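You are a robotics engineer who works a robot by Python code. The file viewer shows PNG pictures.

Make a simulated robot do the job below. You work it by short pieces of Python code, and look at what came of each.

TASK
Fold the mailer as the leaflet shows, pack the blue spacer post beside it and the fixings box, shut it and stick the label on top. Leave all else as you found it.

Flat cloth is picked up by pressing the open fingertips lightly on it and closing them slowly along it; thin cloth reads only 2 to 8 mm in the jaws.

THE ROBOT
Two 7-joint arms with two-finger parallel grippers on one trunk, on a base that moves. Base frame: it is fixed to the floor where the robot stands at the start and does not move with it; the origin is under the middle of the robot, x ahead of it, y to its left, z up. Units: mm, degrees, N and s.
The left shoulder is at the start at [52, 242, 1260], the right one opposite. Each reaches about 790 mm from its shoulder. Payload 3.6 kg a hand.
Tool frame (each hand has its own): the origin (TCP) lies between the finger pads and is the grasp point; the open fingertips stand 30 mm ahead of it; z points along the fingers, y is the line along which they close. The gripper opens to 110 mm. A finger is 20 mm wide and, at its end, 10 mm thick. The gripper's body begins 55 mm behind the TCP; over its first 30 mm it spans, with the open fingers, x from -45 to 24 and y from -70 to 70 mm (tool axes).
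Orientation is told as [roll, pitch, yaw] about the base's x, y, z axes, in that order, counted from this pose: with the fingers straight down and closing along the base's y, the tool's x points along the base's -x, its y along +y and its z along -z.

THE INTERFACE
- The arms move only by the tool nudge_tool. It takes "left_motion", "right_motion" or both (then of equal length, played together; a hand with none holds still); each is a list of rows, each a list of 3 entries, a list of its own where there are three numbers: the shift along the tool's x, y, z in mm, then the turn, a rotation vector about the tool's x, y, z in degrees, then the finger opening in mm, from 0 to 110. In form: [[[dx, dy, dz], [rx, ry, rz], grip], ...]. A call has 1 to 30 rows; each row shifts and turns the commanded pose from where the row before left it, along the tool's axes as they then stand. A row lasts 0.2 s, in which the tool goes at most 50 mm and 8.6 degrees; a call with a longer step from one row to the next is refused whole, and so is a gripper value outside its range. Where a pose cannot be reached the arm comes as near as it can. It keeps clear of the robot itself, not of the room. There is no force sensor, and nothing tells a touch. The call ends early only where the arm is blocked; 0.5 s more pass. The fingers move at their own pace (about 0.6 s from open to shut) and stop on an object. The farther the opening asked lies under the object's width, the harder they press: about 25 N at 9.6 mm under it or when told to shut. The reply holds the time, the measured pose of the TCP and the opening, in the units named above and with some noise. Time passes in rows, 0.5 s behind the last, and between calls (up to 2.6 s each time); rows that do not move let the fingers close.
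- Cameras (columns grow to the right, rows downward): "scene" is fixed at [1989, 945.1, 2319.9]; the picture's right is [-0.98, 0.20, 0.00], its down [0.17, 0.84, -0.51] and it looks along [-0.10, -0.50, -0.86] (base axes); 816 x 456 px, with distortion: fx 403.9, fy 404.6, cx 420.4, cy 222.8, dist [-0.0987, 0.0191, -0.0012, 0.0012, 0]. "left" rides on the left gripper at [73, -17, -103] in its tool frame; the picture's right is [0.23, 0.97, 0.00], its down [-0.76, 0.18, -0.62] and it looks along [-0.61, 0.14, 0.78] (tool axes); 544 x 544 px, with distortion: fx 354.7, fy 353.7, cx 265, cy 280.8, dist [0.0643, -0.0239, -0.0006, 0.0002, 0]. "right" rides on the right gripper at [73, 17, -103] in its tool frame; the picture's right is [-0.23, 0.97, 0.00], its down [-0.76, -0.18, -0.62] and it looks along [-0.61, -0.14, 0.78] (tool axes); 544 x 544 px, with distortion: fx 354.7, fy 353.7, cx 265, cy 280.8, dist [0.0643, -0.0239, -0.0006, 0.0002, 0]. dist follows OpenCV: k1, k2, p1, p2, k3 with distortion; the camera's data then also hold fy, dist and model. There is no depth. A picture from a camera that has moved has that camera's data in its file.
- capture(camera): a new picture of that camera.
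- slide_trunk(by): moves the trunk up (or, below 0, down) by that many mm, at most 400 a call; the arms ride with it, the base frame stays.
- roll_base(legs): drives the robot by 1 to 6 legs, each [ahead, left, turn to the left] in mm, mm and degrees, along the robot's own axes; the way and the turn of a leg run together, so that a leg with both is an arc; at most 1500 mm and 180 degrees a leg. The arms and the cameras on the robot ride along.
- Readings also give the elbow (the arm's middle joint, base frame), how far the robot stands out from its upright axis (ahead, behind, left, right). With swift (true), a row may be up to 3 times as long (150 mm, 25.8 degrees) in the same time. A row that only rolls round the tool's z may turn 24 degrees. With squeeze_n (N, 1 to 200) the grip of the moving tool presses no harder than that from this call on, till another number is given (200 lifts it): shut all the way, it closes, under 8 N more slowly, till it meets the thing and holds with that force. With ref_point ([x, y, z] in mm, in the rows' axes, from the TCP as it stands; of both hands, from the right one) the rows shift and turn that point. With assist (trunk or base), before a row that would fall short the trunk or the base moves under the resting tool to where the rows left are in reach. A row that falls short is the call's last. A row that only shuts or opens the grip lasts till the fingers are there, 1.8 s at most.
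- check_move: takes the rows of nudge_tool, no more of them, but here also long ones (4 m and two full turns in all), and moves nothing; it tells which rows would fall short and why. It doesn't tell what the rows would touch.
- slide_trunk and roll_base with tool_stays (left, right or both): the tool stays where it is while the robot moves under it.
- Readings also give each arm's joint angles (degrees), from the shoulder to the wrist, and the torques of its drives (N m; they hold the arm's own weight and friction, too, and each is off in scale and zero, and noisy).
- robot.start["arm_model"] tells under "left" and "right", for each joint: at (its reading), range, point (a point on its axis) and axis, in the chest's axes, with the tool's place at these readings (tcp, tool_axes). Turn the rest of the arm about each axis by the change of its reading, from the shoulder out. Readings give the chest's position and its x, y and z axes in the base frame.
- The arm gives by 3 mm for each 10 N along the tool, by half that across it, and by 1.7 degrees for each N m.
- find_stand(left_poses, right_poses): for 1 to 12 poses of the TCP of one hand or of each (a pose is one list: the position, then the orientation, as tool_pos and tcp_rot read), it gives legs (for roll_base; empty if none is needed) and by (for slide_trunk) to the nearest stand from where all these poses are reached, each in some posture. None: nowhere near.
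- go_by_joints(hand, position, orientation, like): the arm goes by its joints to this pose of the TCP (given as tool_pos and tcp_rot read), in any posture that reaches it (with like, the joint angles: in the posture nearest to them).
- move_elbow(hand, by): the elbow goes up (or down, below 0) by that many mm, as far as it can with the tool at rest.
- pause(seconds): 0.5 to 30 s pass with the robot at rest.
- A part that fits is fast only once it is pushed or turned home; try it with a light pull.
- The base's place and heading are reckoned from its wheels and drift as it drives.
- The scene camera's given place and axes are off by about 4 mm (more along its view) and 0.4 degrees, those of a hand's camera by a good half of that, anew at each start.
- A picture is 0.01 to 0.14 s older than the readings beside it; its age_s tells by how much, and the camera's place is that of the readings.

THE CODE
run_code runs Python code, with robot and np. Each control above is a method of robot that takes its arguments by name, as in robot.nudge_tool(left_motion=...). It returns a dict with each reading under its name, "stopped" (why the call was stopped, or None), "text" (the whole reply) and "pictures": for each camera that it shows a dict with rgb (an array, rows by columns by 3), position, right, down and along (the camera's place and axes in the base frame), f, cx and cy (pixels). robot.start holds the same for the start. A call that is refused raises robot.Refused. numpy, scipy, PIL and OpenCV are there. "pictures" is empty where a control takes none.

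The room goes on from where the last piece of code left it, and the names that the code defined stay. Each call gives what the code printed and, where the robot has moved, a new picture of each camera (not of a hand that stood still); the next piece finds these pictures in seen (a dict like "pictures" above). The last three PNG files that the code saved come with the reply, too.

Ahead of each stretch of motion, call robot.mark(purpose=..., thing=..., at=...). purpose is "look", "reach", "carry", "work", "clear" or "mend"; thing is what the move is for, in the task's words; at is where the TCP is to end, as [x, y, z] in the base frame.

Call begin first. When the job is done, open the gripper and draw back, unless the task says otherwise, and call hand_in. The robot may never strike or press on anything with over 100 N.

Request:
begin()

```text
The code runs in /workdir/runs/start0.
time_s: 0.0
left_tool_pos: [386.0, 143.5, 927.2]
left_tcp_rot: [0.0, 0.0, 0.0]
left_width: 109.9
left_joint angles: [86.6, 37.1, -107.4, 114.2, -131.1, 86.2, -124.5]
left_joint torques: [13.17, 0.85, 5.94, 1.34, 0.04, 0.06, -0.02]
left_elbow: [314.7, 408.7, 1212.9]
right_tool_pos: [431.7, -181.8, 933.1]
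right_tcp_rot: [0.1, 0.1, -0.1]
right_width: 109.9
right_joint angles: [87.9, 40.8, -106.1, 106.2, -126.2, 85.1, -136.6]
right_joint torques: [14.32, 0.4, 7.14, 0.75, -0.08, 0.02, 0.03]
right_elbow: [302.7, -425.1, 1224.1]
trunk travel left (down, up): [-375.0, 388.0]
robot x, y, heading: [0.6, -0.3, -0.1]
stands out: [491.0, 321.0, 476.0, 494.0]
chest position: [33.3, -0.6, 1262.3]
chest axes: [[0.996, 0.0, -0.0891], [0.0, 1.0, 0.0], [0.0891, 0.0, 0.996]]
at 0 s; pictures: scene, right, left
```

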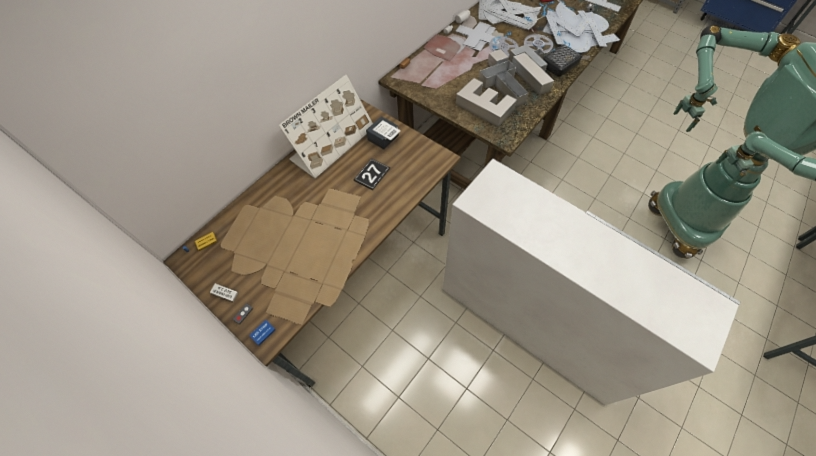

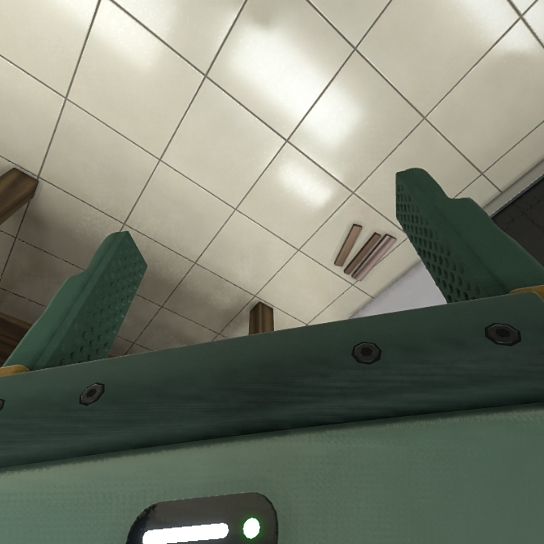

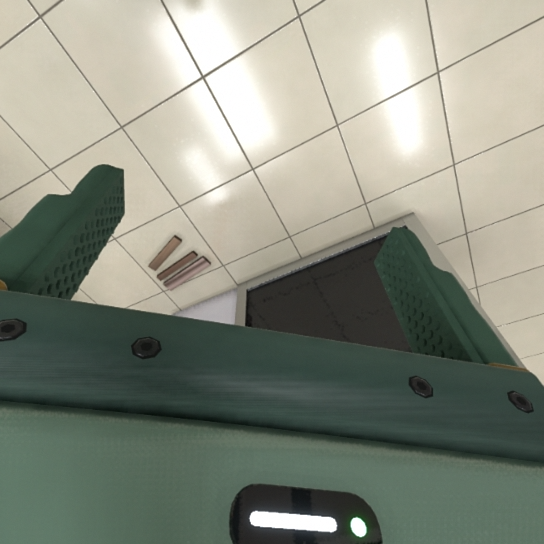

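```python
import numpy as np, cv2, json
from PIL import Image
s=robot.start
print(s.keys())
for k,v in s.items():
    if k not in('pictures','text'): print(k,v)
p=s['pictures']['scene']
print({k:v for k,v in p.items() if k!='rgb'})
im=p['rgb']
Image.fromarray(im).resize((1632,912),Image.LANCZOS).save('s0.png')
Image.fromarray(im[50:400,150:480]).resize((1320,1400),Image.LANCZOS).save('s1.png')
```

```text
dict_keys(['stopped', 'text', 'time_s', 'left_tool_pos', 'left_tcp_rot', 'left_width', 'left_joint angles', 'left_joint torques', 'left_elbow', 'right_tool_pos', 'right_tcp_rot', 'right_width', 'right_joint angles', 'right_joint torques', 'right_elbow', 'trunk travel left (down, up)', 'robot x, y, heading', 'stands out', 'chest position', 'chest axes', 'pictures', 'arm_model'])
stopped None
time_s 0.0
left_tool_pos [386.0, 143.5, 927.2]
left_tcp_rot [0.0, 0.0, 0.0]
left_width 109.9
left_joint angles [86.6, 37.1, -107.4, 114.2, -131.1, 86.2, -124.5]
left_joint torques [13.17, 0.85, 5.94, 1.34, 0.04, 0.06, -0.02]
left_elbow [314.7, 408.7, 1212.9]
right_tool_pos [431.7, -181.8, 933.1]
right_tcp_rot [0.1, 0.1, -0.1]
right_width 109.9
right_joint angles [87.9, 40.8, -106.1, 106.2, -126.2, 85.1, -136.6]
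right_joint torques [14.32, 0.4, 7.14, 0.75, -0.08, 0.02, 0.03]
right_elbow [302.7, -425.1, 1224.1]
trunk travel left (down, up) [-375.0, 388.0]
robot x, y, heading [0.6, -0.3, -0.1]
stands out [491.0, 321.0, 476.0, 494.0]
chest position [33.3, -0.6, 1262.3]
chest axes [[0.996, 0.0, -0.0891], [0.0, 1.0, 0.0], [0.0891, 0.0, 0.996]]
arm_model {'left': {'at': [86.56, 37.11, -107.44, 114.16, -131.14, 86.18, -124.5], 'range': [[-66.0, 170.0], [-23.0, 147.0], [-147.0, 147.0], [2.0, 144.0], [-164.0, 164.0], [-164.0, 164.0], [-172.0, 172.0]], 'point': [[19.4, 173.7, 0.2], [19.4, 241.7, 0.2], [93.9, 298.2, -4.2], [284.0, 407.8, -24.3], [328.6, 328.0, -55.8], [364.3, 143.7, -111.6], [369.2, 143.7, -166.4]], 'axis': [[0.0, -1.0, 0.0], [0.0596, 0.0, 0.9982], [-0.7961, -0.6033, 0.0475], [-0.2373, 0.2389, -0.9416], [-0.1822, 0.9411, 0.2847], [0.6663, 0.4905, 0.5617], [-0.0891, 0.0002, 0.996]], 'slides': [False, False, False, False, False, False, False], 'tcp': [381.2, 143.7, -300.8], 'tool_axes': [[-0.996, 0.0, -0.0891], [0.0, 1.0, -0.0002], [0.0891, -0.0002, -0.996]]}, 'right': {'at': [87.88, 40.77, -106.13, 106.23, -126.17, 85.11, -136.56], 'range': [[-66.0, 170.0], [-23.0, 147.0], [-147.0, 147.0], [2.0, 144.0], [-164.0, 164.0], [-164.0, 164.0], [-172.0, 172.0]], 'point': [[19.4, -173.7, 0.2], [19.4, -241.7, 0.2], [90.2, -302.8, -2.4], [273.5, -424.2, -17.2], [334.8, -355.4, -46.3], [409.3, -182.8, -101.3], [414.2, -182.8, -156.1]], 'axis': [[0.0, -1.0, 0.0], [-0.0365, 0.0, -0.9993], [0.7569, -0.653, -0.0276], [0.2164, 0.2105, 0.9533], [0.3806, 0.881, -0.2809], [-0.5487, 0.6292, -0.5505], [0.0885, 0.0007, -0.9961]], 'slides': [False, False, False, False, False, False, False], 'tcp': [426.1, -182.7, -290.5], 'tool_axes': [[-0.9961, 0.0002, -0.0885], [0.0002, 1.0, 0.0007], [0.0885, 0.0007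, -0.9961]]}}
{'position': array([1989. ,  945.1, 2319.9]), 'right': array([-0.9794,  0.2017,  0.    ]), 'down': array([ 0.1739,  0.8446, -0.5063]), 'along': array([-0.1021, -0.4959, -0.8624]), 'f': 403.9, 'cx': 420.4, 'cy': 222.8, 'fy': 404.6, 'dist': array([-0.0987,  0.0191, -0.0012,  0.0012,  0.    ]), 'model': 'radial', 'age_s': 0.092}
at 0 s; pictures: s0.png, s1.png
```

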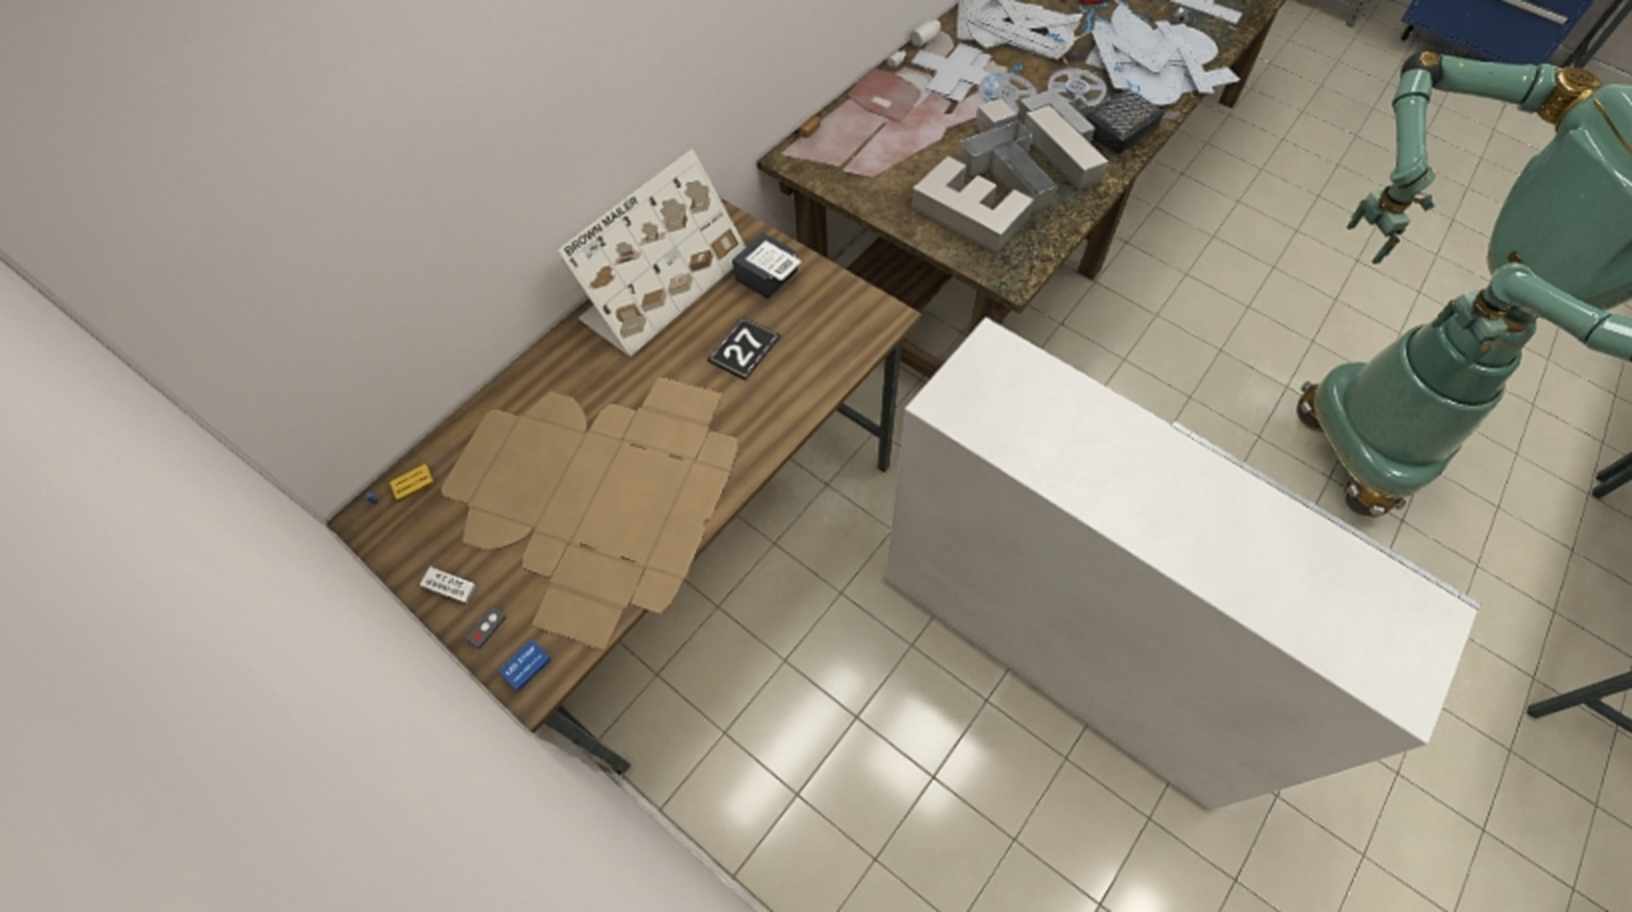

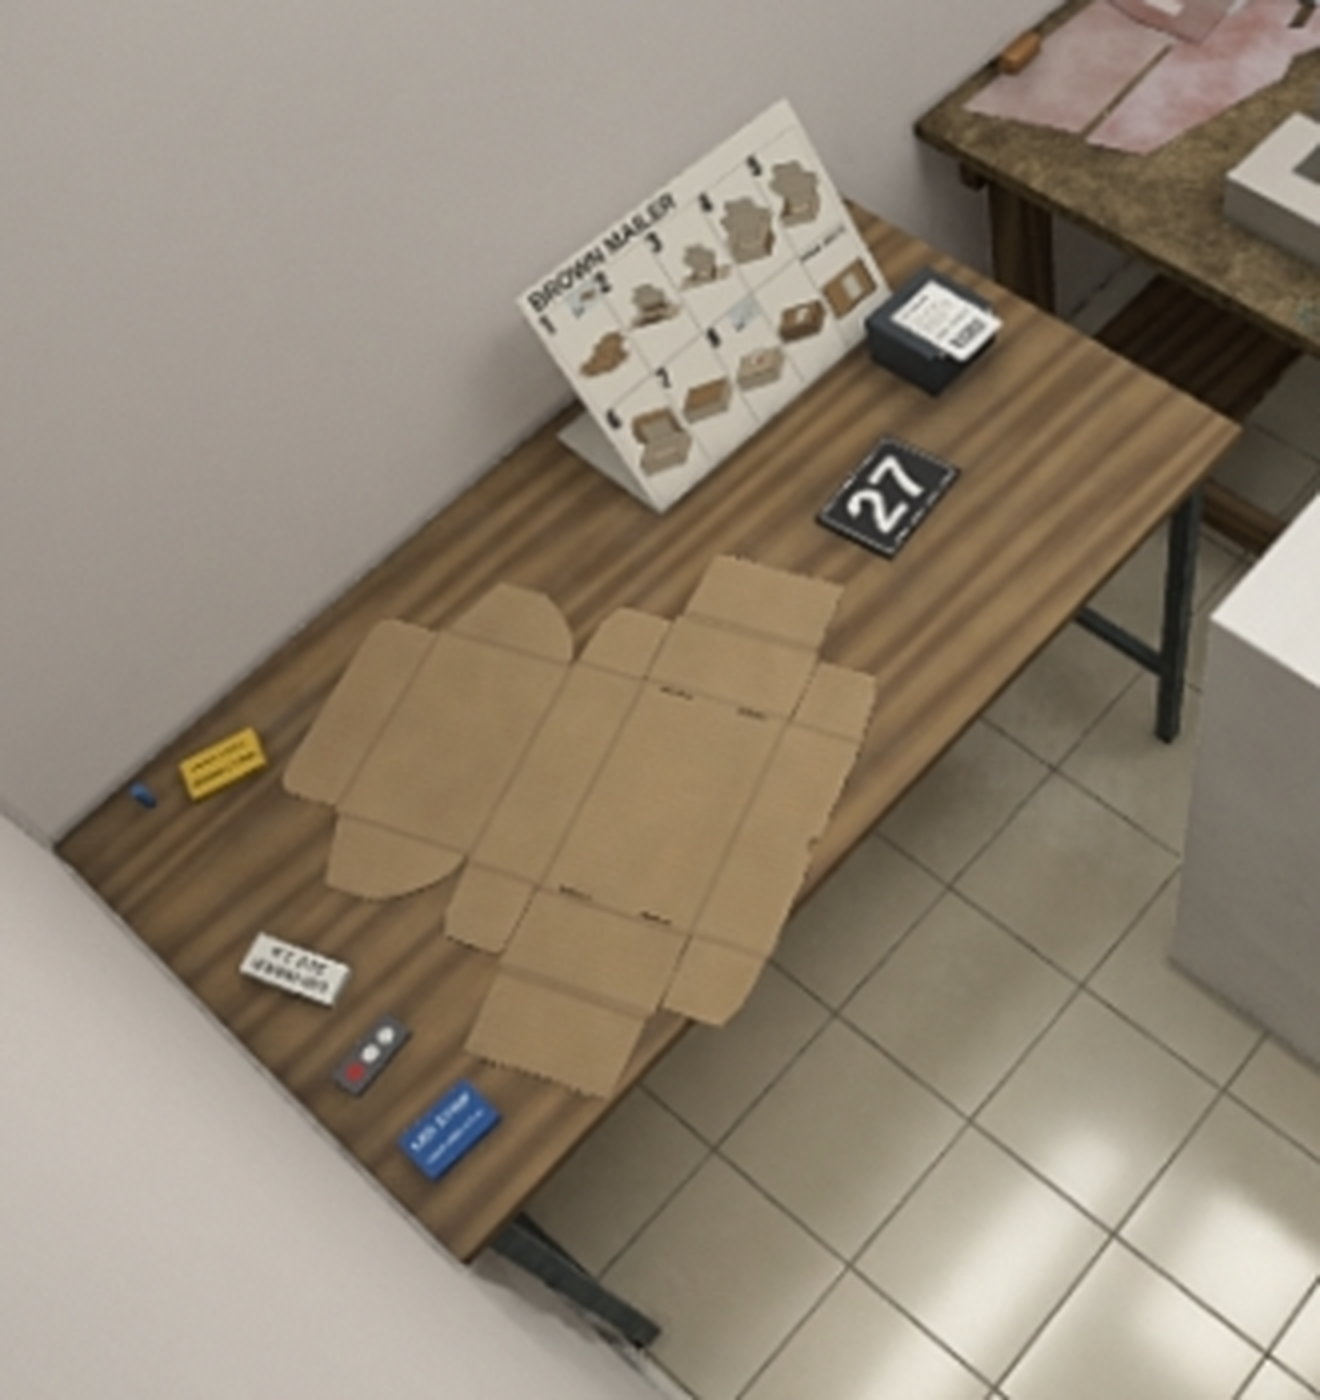

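```python
open('/workdir/runs/start0/h.py','w').write('')
from scipy.spatial.transform import Rotation as Rot
def K_(p): return np.array([[p['f'],0,p['cx']],[0,p.get('fy',p['f']),p['cy']],[0,0,1.]])
def ray(p,u,v):
    n=cv2.undistortPointsIter(np.array([[[u,v]]],float),K_(p),np.array(p['dist'],float),None,None,(3,100,1e-10))[0,0]
    d=n[0]*np.array(p['right'])+n[1]*np.array(p['down'])+np.array(p['along'])
    return np.array(p['position'],float),d/np.linalg.norm(d)
def onz(p,u,v,z):
    o,d=ray(p,u,v); return o+d*(z-o[2])/d[2]
def proj(p,P):
    P=np.atleast_2d(np.array(P,float))-p['position']
    C=np.stack([P@p['right'],P@p['down'],P@p['along']],1)
    uv,_=cv2.projectPoints(C,np.zeros(3),np.zeros(3),K_(p),np.array(p['dist'],float))
    return uv[:,0]
def tri(obs):
    A=np.zeros((3,3));b=np.zeros(3);R=[]
    for p,u,v in obs:
        o,d=ray(p,u,v);M=np.eye(3)-np.outer(d,d);A+=M;b+=M@o;R.append((o,M))
    X=np.linalg.solve(A,b)
    return X,[round(float(np.linalg.norm(M@(X-o))),1) for o,M in R]
def height(p,top,foot):
    F=onz(p,*foot,0);o,d=ray(p,*top)
    t=((F-o)[:2]@d[:2])/(d[:2]@d[:2]);return F,o+t*d
S0=s['pictures']['scene']
np.set_printoptions(precision=1,suppress=True,linewidth=160)
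print('cab',height(S0,(453,204),(443,289)),height(S0,(712.5,372),(605,404)))
print('tableleg',height(S0,(446.5,172),(442,235)))
for z in (700,750,800):
    print(z,[onz(S0,u,v,z) for u,v in [(163.5,262),(267,366),(460,157),(362,100)]])
for z in (900,1000,1100,1200):
    print(z,[onz(S0,u,v,z) for u,v in [(453,204),(493,159),(738,303),(712.5,372)]])
```

```text
cab (array([1673.7,   96.4,    0. ]), array([1678.7,   94.5,  944.8])) (array([961.6, 933.6,   0. ]), array([961.6, 935.2, 935.2]))
tableleg (array([1594.5, -269.8,    0. ]), array([1601.9, -272.2,  669.3]))
700 [array([2993.6,  -19.2,  700. ]), array([2522.1,  532.3,  700. ]), array([1518.1, -329.9,  700. ]), array([1961.2, -851.9,  700. ])]
750 [array([2962.6,   10.5,  750. ]), array([2505.6,  545. ,  750. ]), array([1532.6, -290.5,  750. ]), array([1962. , -796.4,  750. ])]
800 [array([2931.6,   40.3,  800. ]), array([2489.1,  557.8,  800. ]), array([1547.1, -251.2,  800. ]), array([1962.9, -740.9,  800. ])]
900 [array([1668.6,   66.8,  900. ]), array([1432.7, -131.8,  900. ]), array([693.5, 728.5, 900. ]), array([935.5, 935. , 900. ])]
1000 [array([1691.2,  128.7, 1000. ]), array([1471.9,  -55.9, 1000. ]), array([ 784.8,  743.8, 1000. ]), array([1009.7,  935.7, 1000. ])]
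1100 [array([1713.8,  190.5, 1100. ]), array([1511. ,   19.9, 1100. ]), array([ 876.,  759., 1100.]), array([1083.9,  936.4, 1100. ])]
1200 [array([1736.3,  252.4, 1200. ]), array([1550.2,   95.7, 1200. ]), array([ 967.2,  774.3, 1200. ]), array([1158.1,  937.1, 1200. ])]
at 0 s; pictures: none, as the robot has not moved
```

```python
def topview(p,z,c,ex,w,h,res,grid=100,name=None):
    # picture up = ex direction; c centre
    ex=np.array(ex,float);ex/=np.linalg.norm(ex);ey=np.array([-ex[1],ex[0]])
    W,H=int(w/res),int(h/res)
    jj,ii=np.meshgrid(np.arange(W),np.arange(H))
    a=(H/2-ii)*res;b=(W/2-jj)*res
    P=np.stack([c[0]+a*ex[0]+b*ey[0],c[1]+a*ex[1]+b*ey[1],np.full(a.shape,float(z))],-1).reshape(-1,3)
    Q=P-p['position'];C=np.stack([Q@p['right'],Q@p['down'],Q@p['along']],1)
    x=C[:,0]/C[:,2];y=C[:,1]/C[:,2];r2=x*x+y*y;k1,k2,p1,p2,k3=p['dist']
    f=1+k1*r2+k2*r2*r2
    u=(x*f+2*p1*x*y+p2*(r2+2*x*x))*p['f']+p['cx'];v=(y*f+p1*(r2+2*y*y)+2*p2*x*y)*p['fy']+p['cy']
    bad=(C[:,2]<=1)|(r2>2.5);u[bad]=-10;v[bad]=-10
    im=cv2.remap(p['rgb'],u.reshape(H,W).astype('f4'),v.reshape(H,W).astype('f4'),cv2.INTER_CUBIC)
    im=np.ascontiguousarray(im)
    if grid:
        a0=np.array(c[:2])@ex;b0=np.array(c[:2])@ey
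        ov=im.copy()
        for g in np.arange(np.ceil((a0-h/2)/grid)*grid,a0+h/2,grid):
            i=int(round(H/2-(g-a0)/res));cv2.line(ov,(0,i),(W,i),(0,255,255),1);cv2.putText(im,str(int(g)),(2,i-2),0,0.45,(255,0,0),1);cv2.putText(ov,str(int(g)),(2,i-2),0,0.45,(255,0,0),1)
        for g in np.arange(np.ceil((b0-w/2)/grid)*grid,b0+w/2,grid):
            j=int(round(W/2-(g-b0)/res));cv2.line(ov,(j,0),(j,H),(0,255,255),1);cv2.putText(im,str(int(g)),(j+2,12),0,0.45,(255,0,0),1);cv2.putText(ov,str(int(g)),(j+2,12),0,0.45,(255,0,0),1)
        im=cv2.addWeighted(im,0.7,ov,0.3,0)
    if name: Image.fromarray(im).save(name)
    return im
topview(S0,0,(1200,500),(1,0),4400,4400,4,500,'m0.png')
topview(S0,940,(1200,500),(1,0),4400,4400,4,500,'m1.png')
for z in (720,740):
  print(z,[onz(S0,u,v,z) for u,v in [(163.5,262),(267,366),(460,157),(362,100)]])
print([onz(S0,u,v,940) for u,v in [(453,204),(493,159),(738,303),(712.5,372)]])
print([onz(S0,u,v,0) for u,v in [(765,355),(798,245),(313,384),(380,455),(330,412)]])
```

```text
720 [array([2981.2,   -7.3,  720. ]), array([2515.5,  537.4,  720. ]), array([1523.9, -314.2,  720. ]), array([1961.5, -829.7,  720. ])]
740 [array([2968.8,    4.6,  740. ]), array([2508.9,  542.5,  740. ]), array([1529.7, -298.4,  740. ]), array([1961.9, -807.5,  740. ])]
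[array([1677.7,   91.6,  940. ]), array([1448.4, -101.5,  940. ]), array([730. , 734.6, 940. ]), array([965.2, 935.2, 940. ])]
[array([-112.9,  923.5,    0. ]), array([-827.8,  322. ,    0. ]), array([2501.4,  498.7,    0. ]), array([2195.1,  916.9,    0. ]), array([2424.3,  660.6,    0. ])]
at 0 s; pictures: m0.png, m1.png
```

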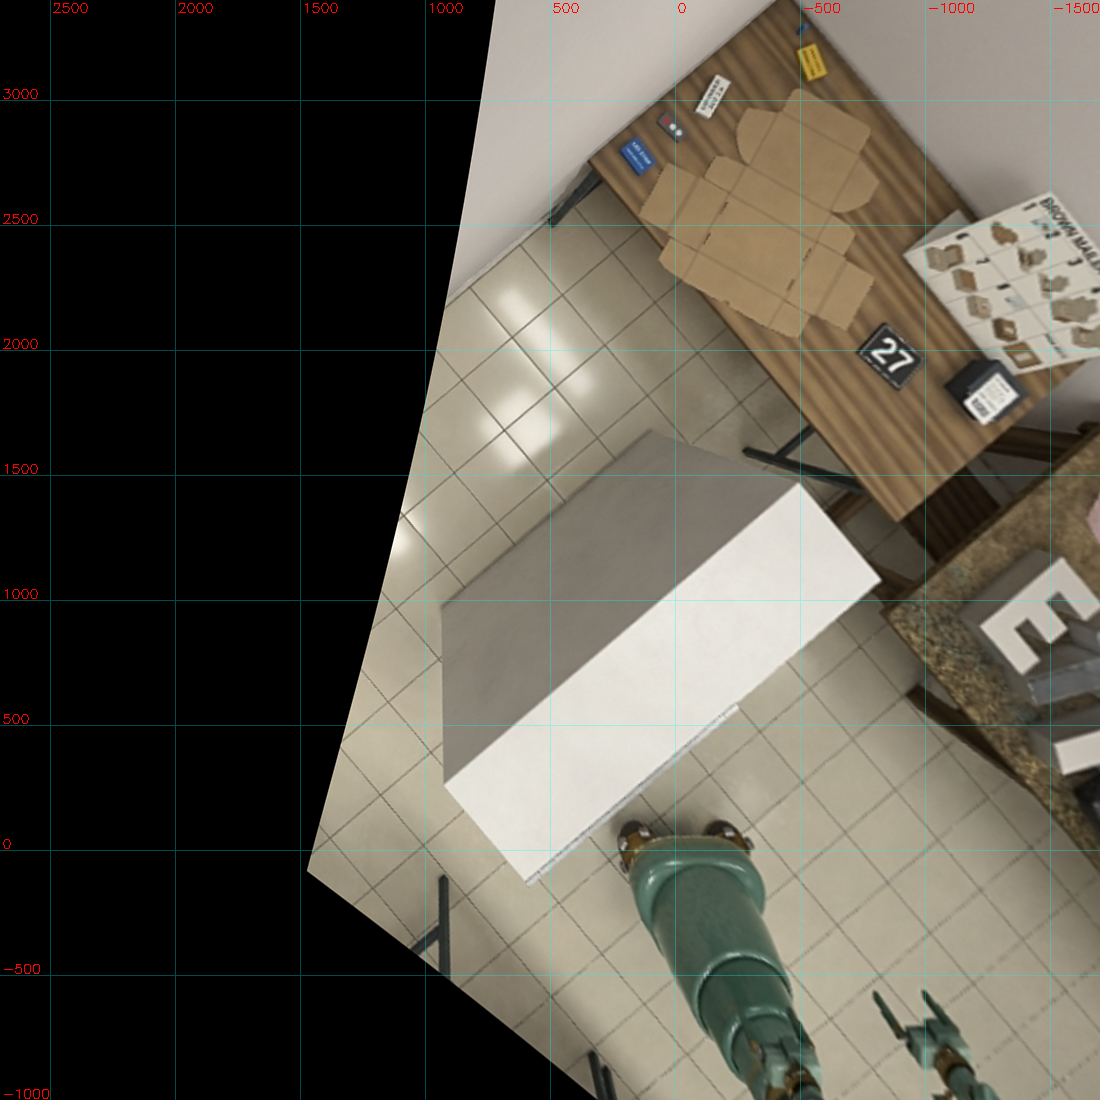

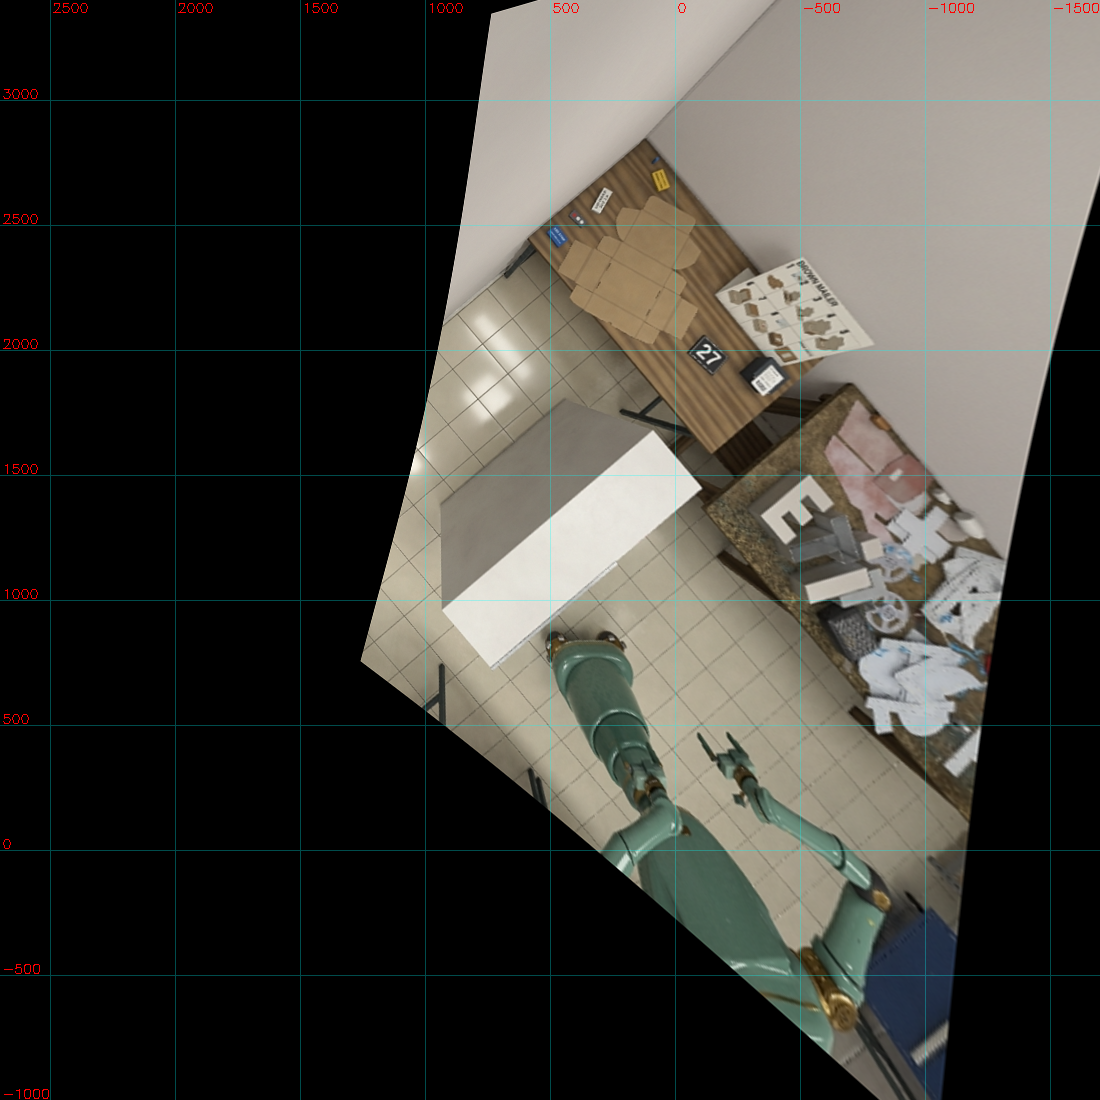

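```python
def avgcap(cam,n=6):
    ps=[robot.capture(camera=cam)['pictures'][cam] for _ in range(n)]
    p=dict(ps[-1]);p['rgb']=np.clip(np.mean([q['rgb'].astype(float) for q in ps],0)+.5,0,255).astype('u1');return p
def crop(p,x0,y0,x1,y1,k,name,ticks=10):
    im=p['rgb'] if isinstance(p,dict) else p
    c=cv2.resize(im[y0:y1,x0:x1],None,fx=k,fy=k,interpolation=cv2.INTER_CUBIC)
    if ticks:
        for x in range((x0//ticks+1)*ticks,x1,ticks):
            j=int((x-x0+.5)*k);cv2.line(c,(j,0),(j,6),(255,0,0),1);cv2.putText(c,str(x),(j-12,18),0,0.38,(255,0,0),1)
        for y in range((y0//ticks+1)*ticks,y1,ticks):
            j=int((y-y0+.5)*k);cv2.line(c,(0,j),(6,j),(255,0,0),1);cv2.putText(c,str(y),(8,j+4),0,0.38,(255,0,0),1)
    if name: Image.fromarray(c).save(name)
    return c
S0=avgcap('scene',10)
crop(S0,620,120,816,400,5,'a.png')
crop(S0,270,65,410,195,9,'b.png')
crop(S0,160,175,380,375,6,'c.png')
print([onz(S0,u,v,70) for u,v in [(655,203),(686,250)]])
```

```text
[array([ 113.3, -176.6,   70. ]), array([ 83.2, 198.7,  70. ])]
at 0 s; pictures: a.png, b.png, c.png
```

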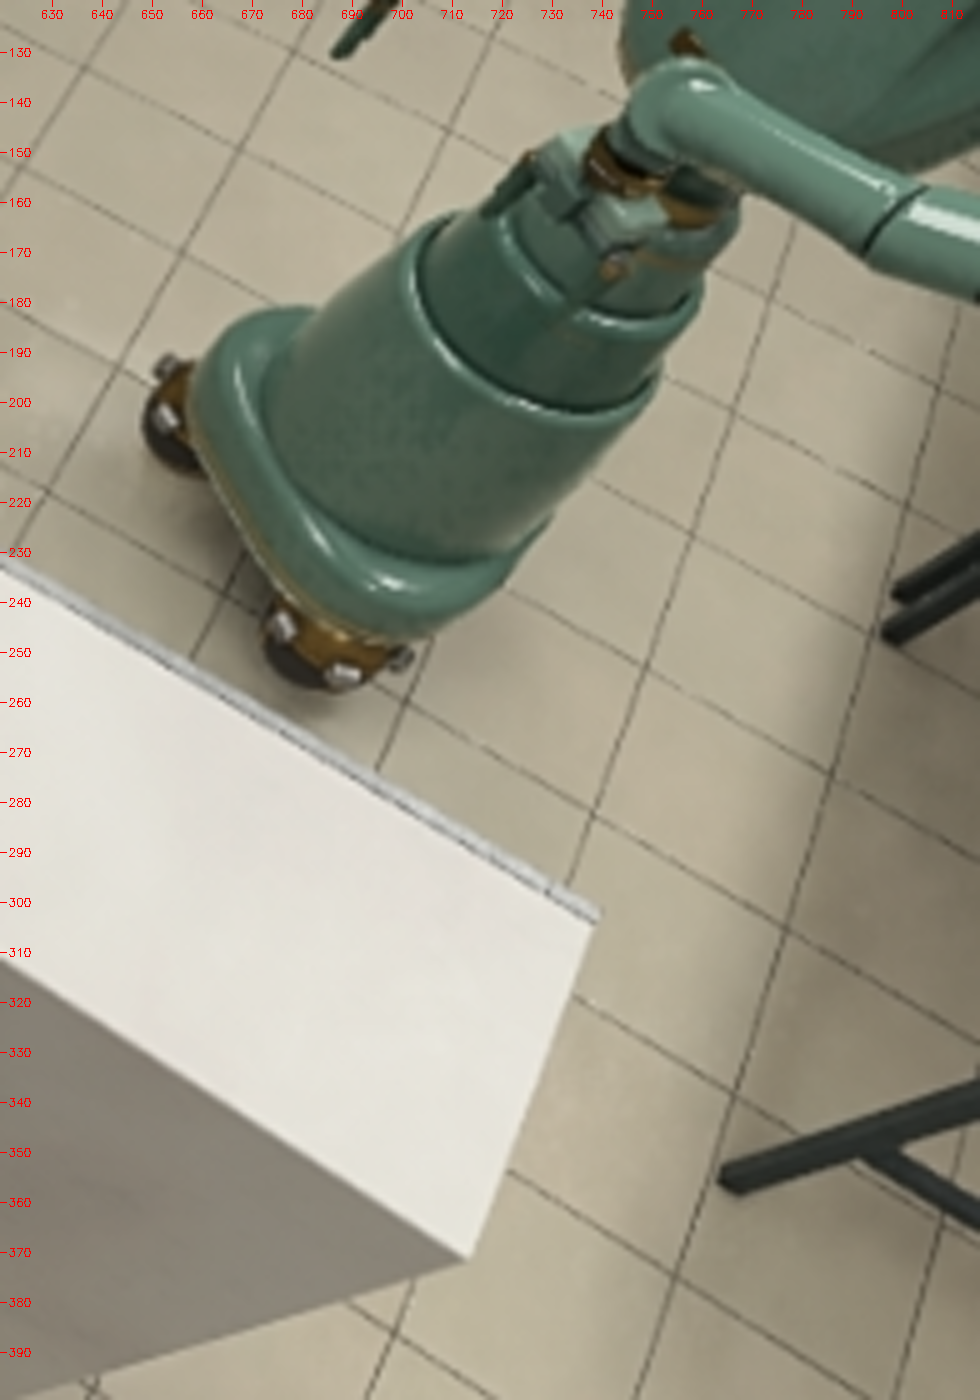

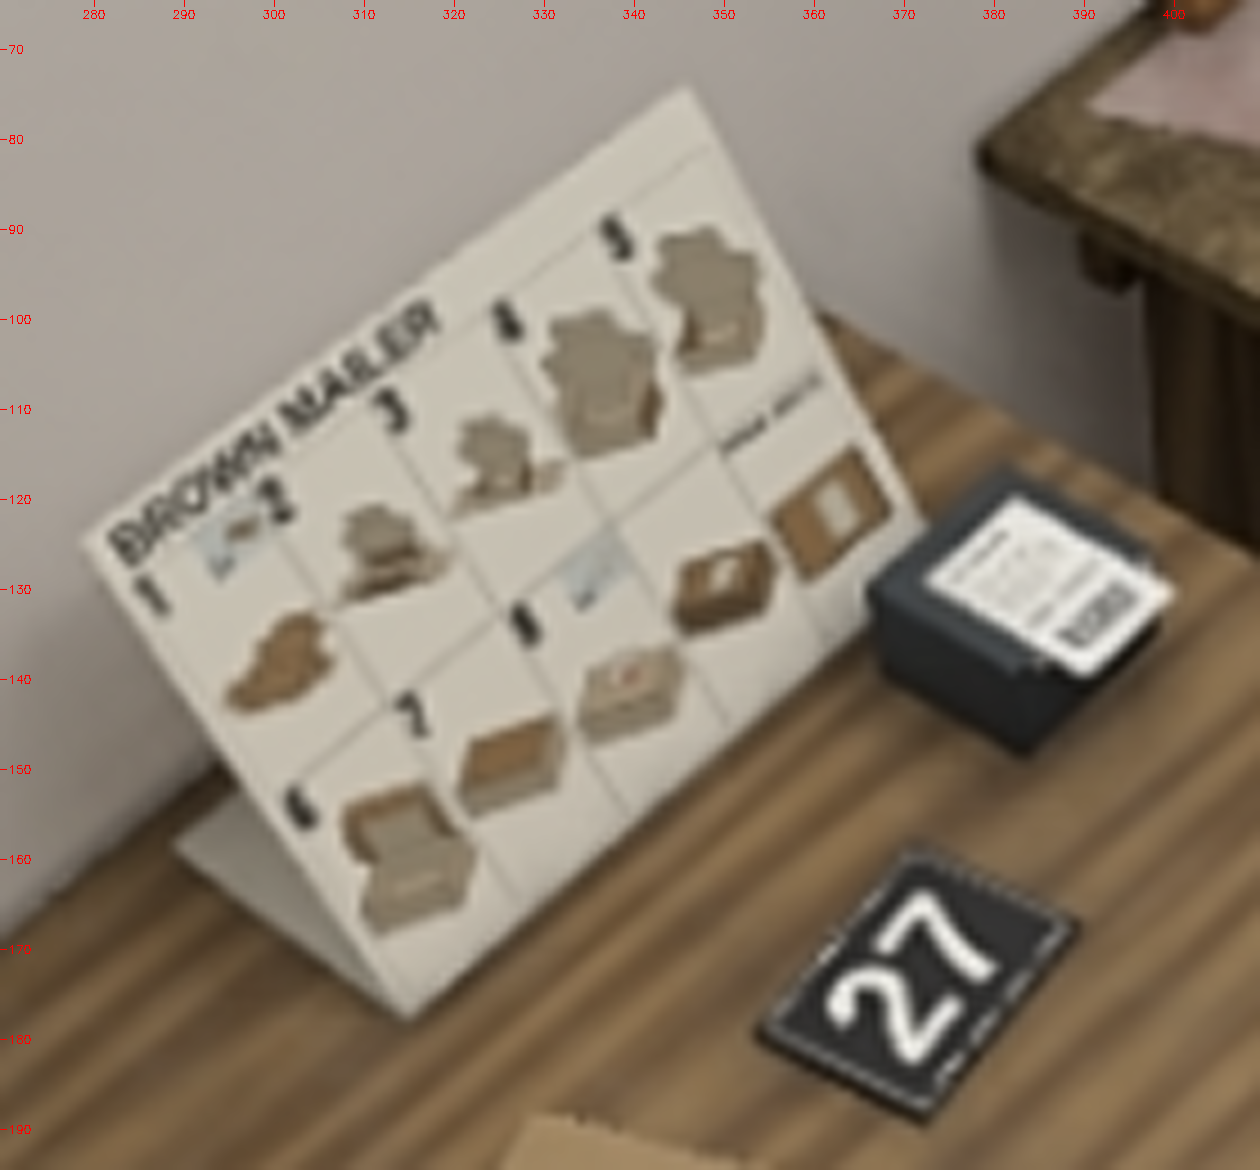

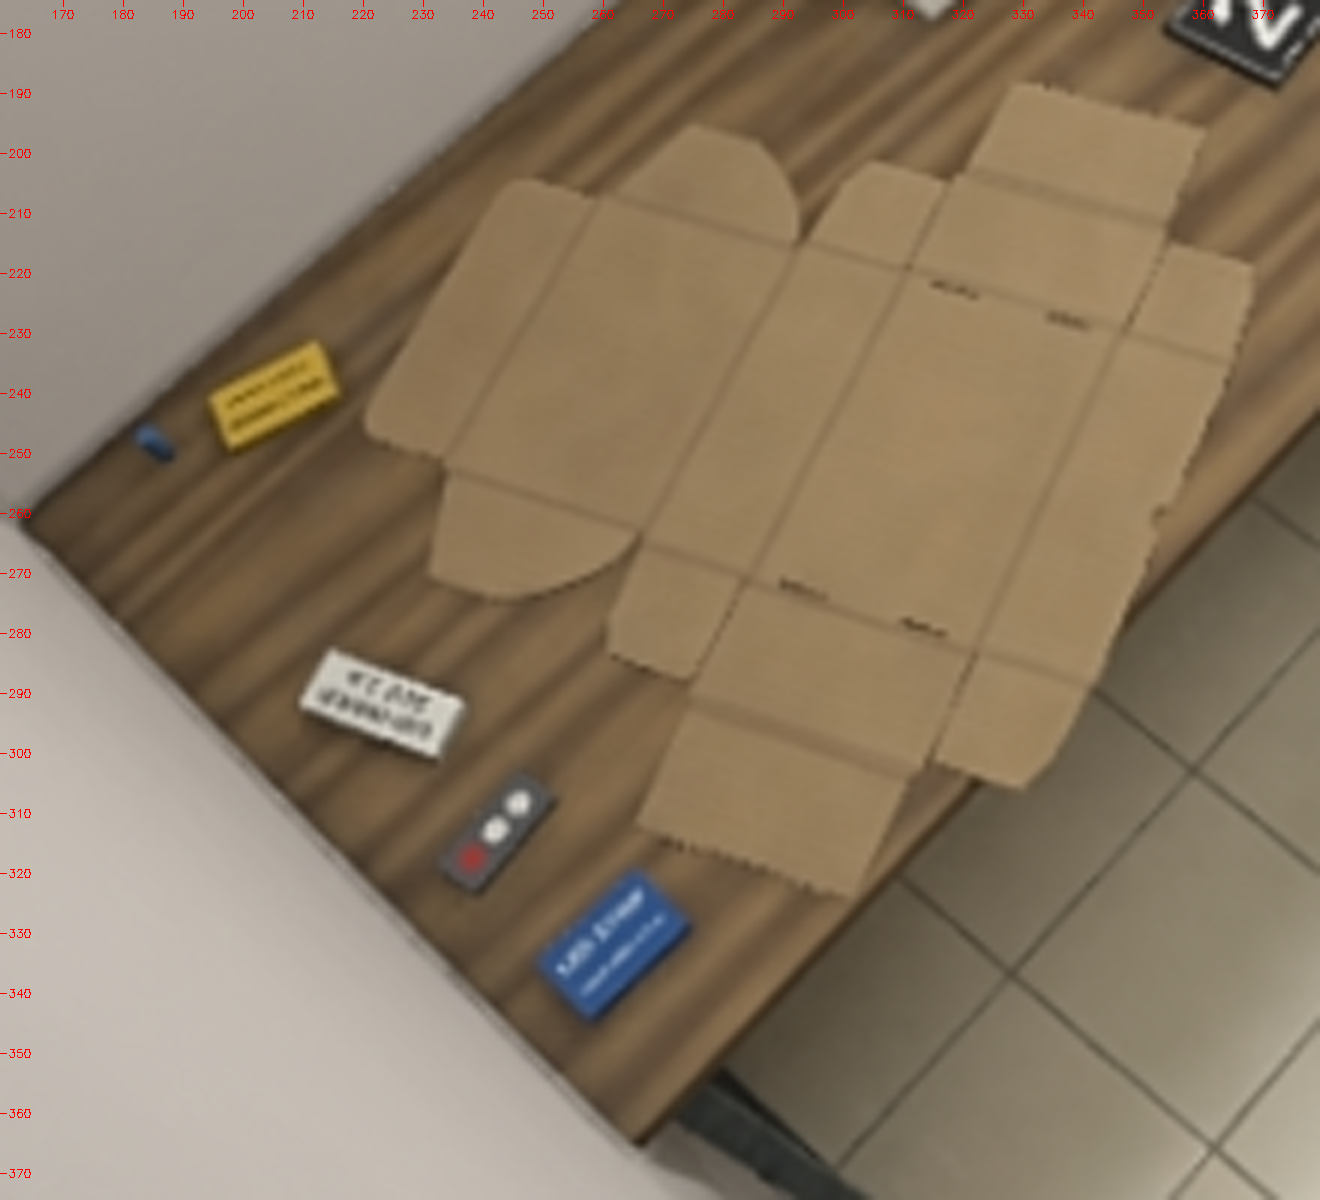

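```python
a=onz(S0,267,366,725);b=onz(S0,460,157,725)
v=(a-b)[:2];v/=np.linalg.norm(v);print(np.degrees(np.arctan2(-v[0],v[1])))
a=onz(S0,453,204,940);b=onz(S0,712.5,372,940);u=(a-b)[:2];print(np.degrees(np.arctan2(u[1],u[0])))
TH=np.radians(-49.6)
EU=np.array([np.cos(TH),np.sin(TH),0]);EV=np.array([-np.sin(TH),np.cos(TH),0])
RW=np.stack([EU,EV,[0,0,1]],1)  # room->base
def rm(P): return np.array(P)@RW
def bs(P): return RW@np.array(P,float)
for n,(u,v,z) in dict(cab1=(453,204,940),cab2=(493,159,940),cab3=(738.5,303,940),cab4=(712.5,372,940),leg=(765,355,0),leg2=(797,246,0),tleg=(442,235,0),tleg2=(313,384,0),wall=(380,455,0),wall2=(330,412,0),t1=(163.5,262,725),t2=(266,366,725),t3=(460,157,725)).items(): print(n,rm(onz(S0,u,v,z)))
topview(S0,728,bs([1580,1620,0]),EU[:2],1500,1000,1.1,100,'a.png')
topview(S0,0,bs([300,1000,0]),EU[:2],3600,3600,3.5,200,'b.png')
```

```text
-49.34616361878898
-49.817980157062514
cab1 [1017.6 1337.   940. ]
cab2 [1016.  1037.2  940. ]
cab3 [ -88.  1030.8  940. ]
cab4 [ -86.7 1341.2  940. ]
leg [-776.4  512.6    0. ]
leg2 [-777.1 -408.4    0. ]
tleg [1238.9 1039.4    0. ]
tleg2 [1241.5 2228.1    0. ]
wall [ 724.4 2265.9    0. ]
wall2 [1068.2 2274.4    0. ]
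t1 [1933.5 2265.1  725. ]
t2 [1222.1 2266.   725. ]
t3 [1224.8  960.5  725. ]
at 0 s; pictures: a.png, b.png
```

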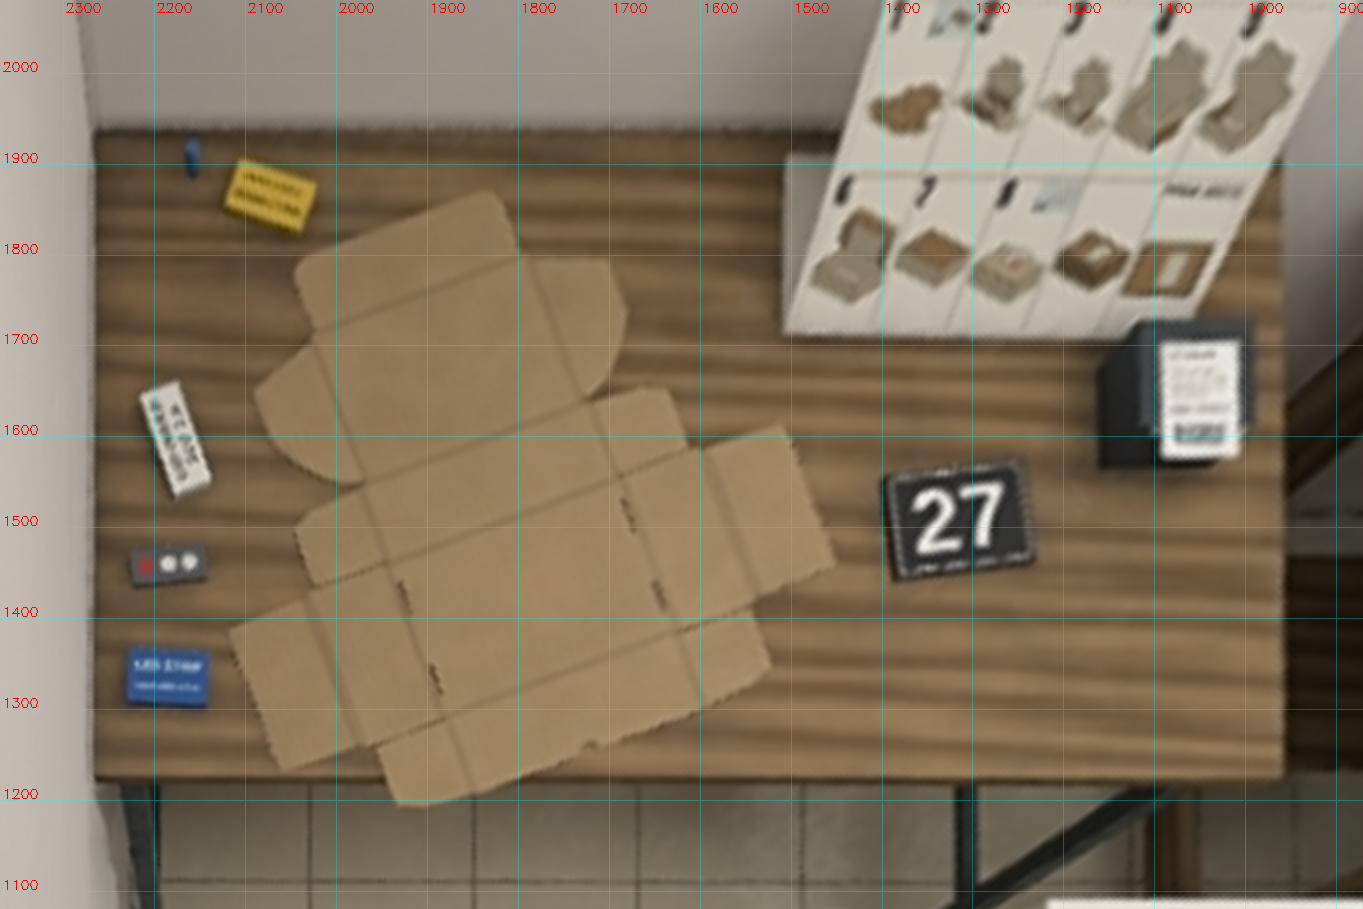

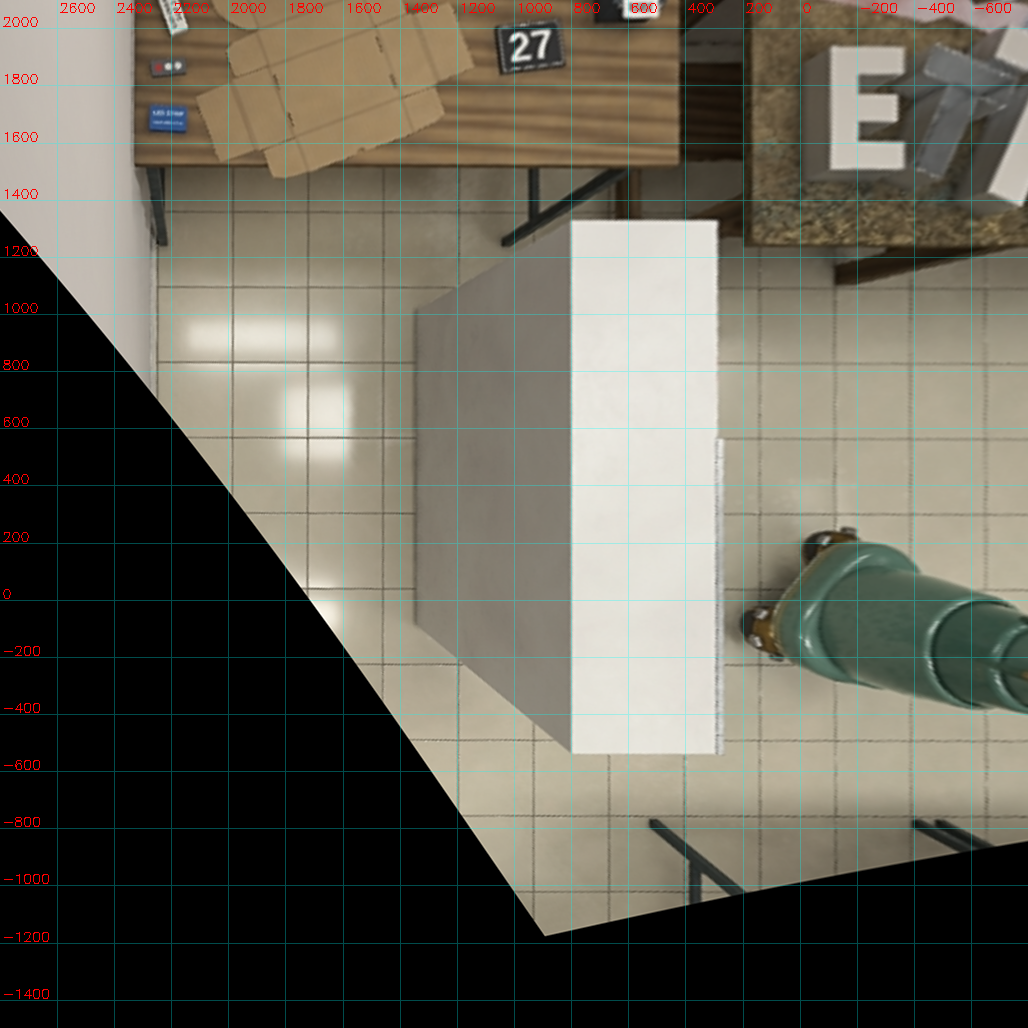

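```python
ST={'r':robot.start}
def upd(r):
    ST['r']=r
    if r.get('stopped'): print('STOPPED',r['stopped'])
    return r
def basepose():
    x,y,h=ST['r']['robot x, y, heading'];P=rm([x,y,0]);return P[0],P[1],h-np.degrees(TH)
def legs_to(poses,start=None):
    cur=start or basepose();L=[]
    for q in poses:
        th=np.radians(q[2]-cur[2]);h=np.radians(cur[2])+th/2
        d=np.array([q[0]-cur[0],q[1]-cur[1]]);k=1 if abs(th)<1e-6 else (th/2)/np.sin(th/2)
        L.append([float(k*(d[0]*np.cos(h)+d[1]*np.sin(h))),float(k*(-d[0]*np.sin(h)+d[1]*np.cos(h))),float(np.degrees(th))]);cur=q
    return L
def mark(purpose,thing,at_room): robot.mark(purpose=purpose,thing=thing,at=[float(x) for x in bs(at_room)])
mark('reach','mailer',[1300,1750,1130])
r=upd(robot.slide_trunk(by=200));print(r['text'])
r=upd(robot.roll_base(legs=legs_to([(-190,420,115)])));print(r['text']);print(basepose())
```

```text
time_s: 3.0
left_tool_pos: [386.7, 143.6, 1126.6]
left_tcp_rot: [0.0, 0.1, 0.0]
left_width: 109.9
left_joint angles: [88.7, 33.3, -115.1, 107.7, -122.0, 77.6, -125.0]
left_joint torques: [14.68, 0.91, 6.14, 0.91, 0.11, 0.16, -0.05]
left_elbow: [298.7, 388.6, 1441.1]
right_tool_pos: [430.6, -182.5, 1133.4]
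right_tcp_rot: [0.1, 0.1, -0.1]
right_width: 109.9
right_joint angles: [88.2, 36.7, -112.4, 99.1, -118.4, 79.0, -138.5]
right_joint torques: [15.5, 0.09, 7.43, 0.04, 0.08, 0.1, -0.05]
right_elbow: [287.9, -409.0, 1437.8]
trunk travel left (down, up): [-575.0, 188.0]
robot x, y, heading: [0.6, -0.3, -0.1]
stands out: [491.0, 321.0, 462.0, 481.0]
chest position: [3.9, 0.4, 1461.0]
chest axes: [[0.9999, 0.0, -0.0111], [0.0, 1.0, 0.0], [0.0111, 0.0, 0.9999]]
time_s: 8.6
left_tool_pos: [204.1, 830.4, 1127.9]
left_tcp_rot: [0.1, 0.0, 68.2]
left_width: 109.9
left_joint angles: [88.8, 33.4, -115.0, 107.7, -121.9, 77.7, -125.1]
left_joint torques: [14.33, 0.04, 5.91, 0.68, -0.01, 0.08, -0.01]
left_elbow: [-59.6, 840.1, 1440.7]
right_tool_pos: [525.3, 753.0, 1134.8]
right_tcp_rot: [0.0, 0.2, 68.2]
right_width: 109.9
right_joint angles: [88.3, 36.8, -112.3, 99.1, -118.3, 79.1, -138.5]
right_joint torques: [14.75, 0.4, 7.03, 0.17, -0.14, 0.0, 0.07]
right_elbow: [675.0, 536.8, 1437.1]
trunk travel left (down, up): [-575.0, 188.0]
robot x, y, heading: [192.3, 419.3, 68.2]
stands out: [490.0, 311.0, 462.0, 481.0]
chest position: [196.3, 423.8, 1462.4]
chest axes: [[0.3706, 0.9287, -0.0104], [-0.9288, 0.3707, 0.0003], [0.0042, 0.0096, 0.9999]]
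cut short: leg 1
(np.float64(-194.67955537571362), np.float64(418.20049105508525), np.float64(117.80000000000001))
at 9 s; pictures: scene, right, left
```

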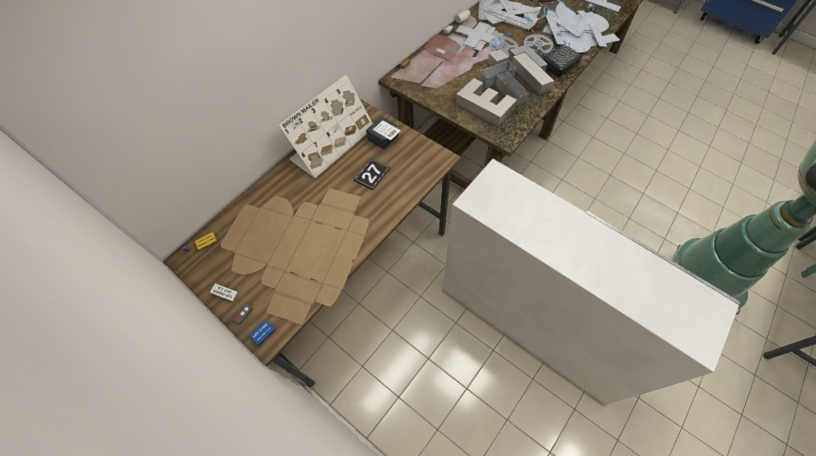

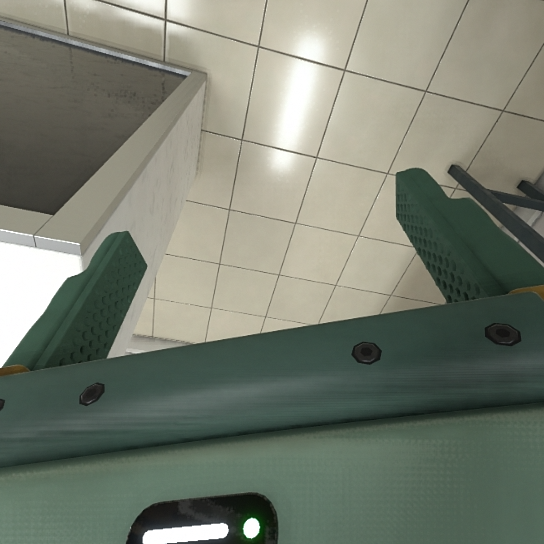

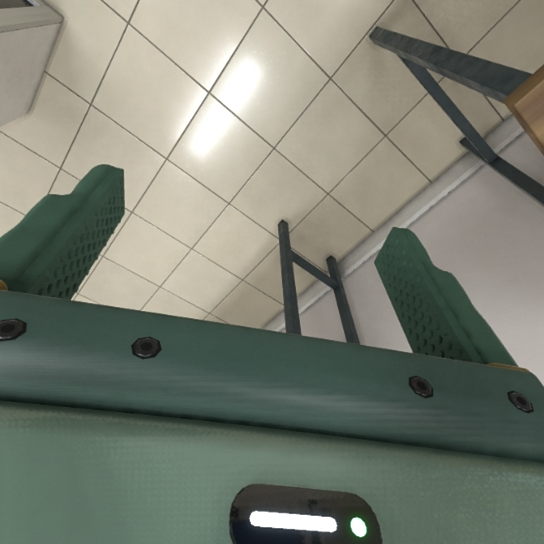

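```python
print({k:v for k,v in r.items() if k not in ('text','pictures')}.keys(), r['stopped'])
A=topview(seen['left'],0,bs([-400,1400,0]),EU[:2],2400,2400,3.2,200)
B=topview(seen['right'],0,bs([-400,1400,0]),EU[:2],2400,2400,3.2,200)
Image.fromarray(np.hstack([A,B])).save('a.png')
L=seen['left'];R_=seen['right']
print([rm(onz(L,u,v,0)) for u,v in [(373,35),(283,224),(330,259),(45,72),(30,110)]])
print([rm(onz(R_,u,v,0)) for u,v in [(452,168),(206,73),(198,175)]])
print(rm(onz(L,505,101,725)),rm(onz(R_,80,250,940)))
```

```text
dict_keys(['stopped', 'time_s', 'left_tool_pos', 'left_tcp_rot', 'left_width', 'left_joint angles', 'left_joint torques', 'left_elbow', 'right_tool_pos', 'right_tcp_rot', 'right_width', 'right_joint angles', 'right_joint torques', 'right_elbow', 'trunk travel left (down, up)', 'robot x, y, heading', 'stands out', 'chest position', 'chest axes', 'cut short']) None
[array([-744.1,  509.1,    0. ]), array([-958.6, 1112.5,    0. ]), array([-1222.3,  1106.6,     0. ]), array([ -85.2, 1202. ,    0. ]), array([ -87.3, 1337.2,   -0. ])]
[array([-966.5, 1108.9,    0. ]), array([ -89.9, 1036.3,    0. ]), array([-108.1, 1353.7,    0. ])]
[-754.3  520.   725. ] [ -87.2 1049.   940. ]
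at 9 s; pictures: a.png
```

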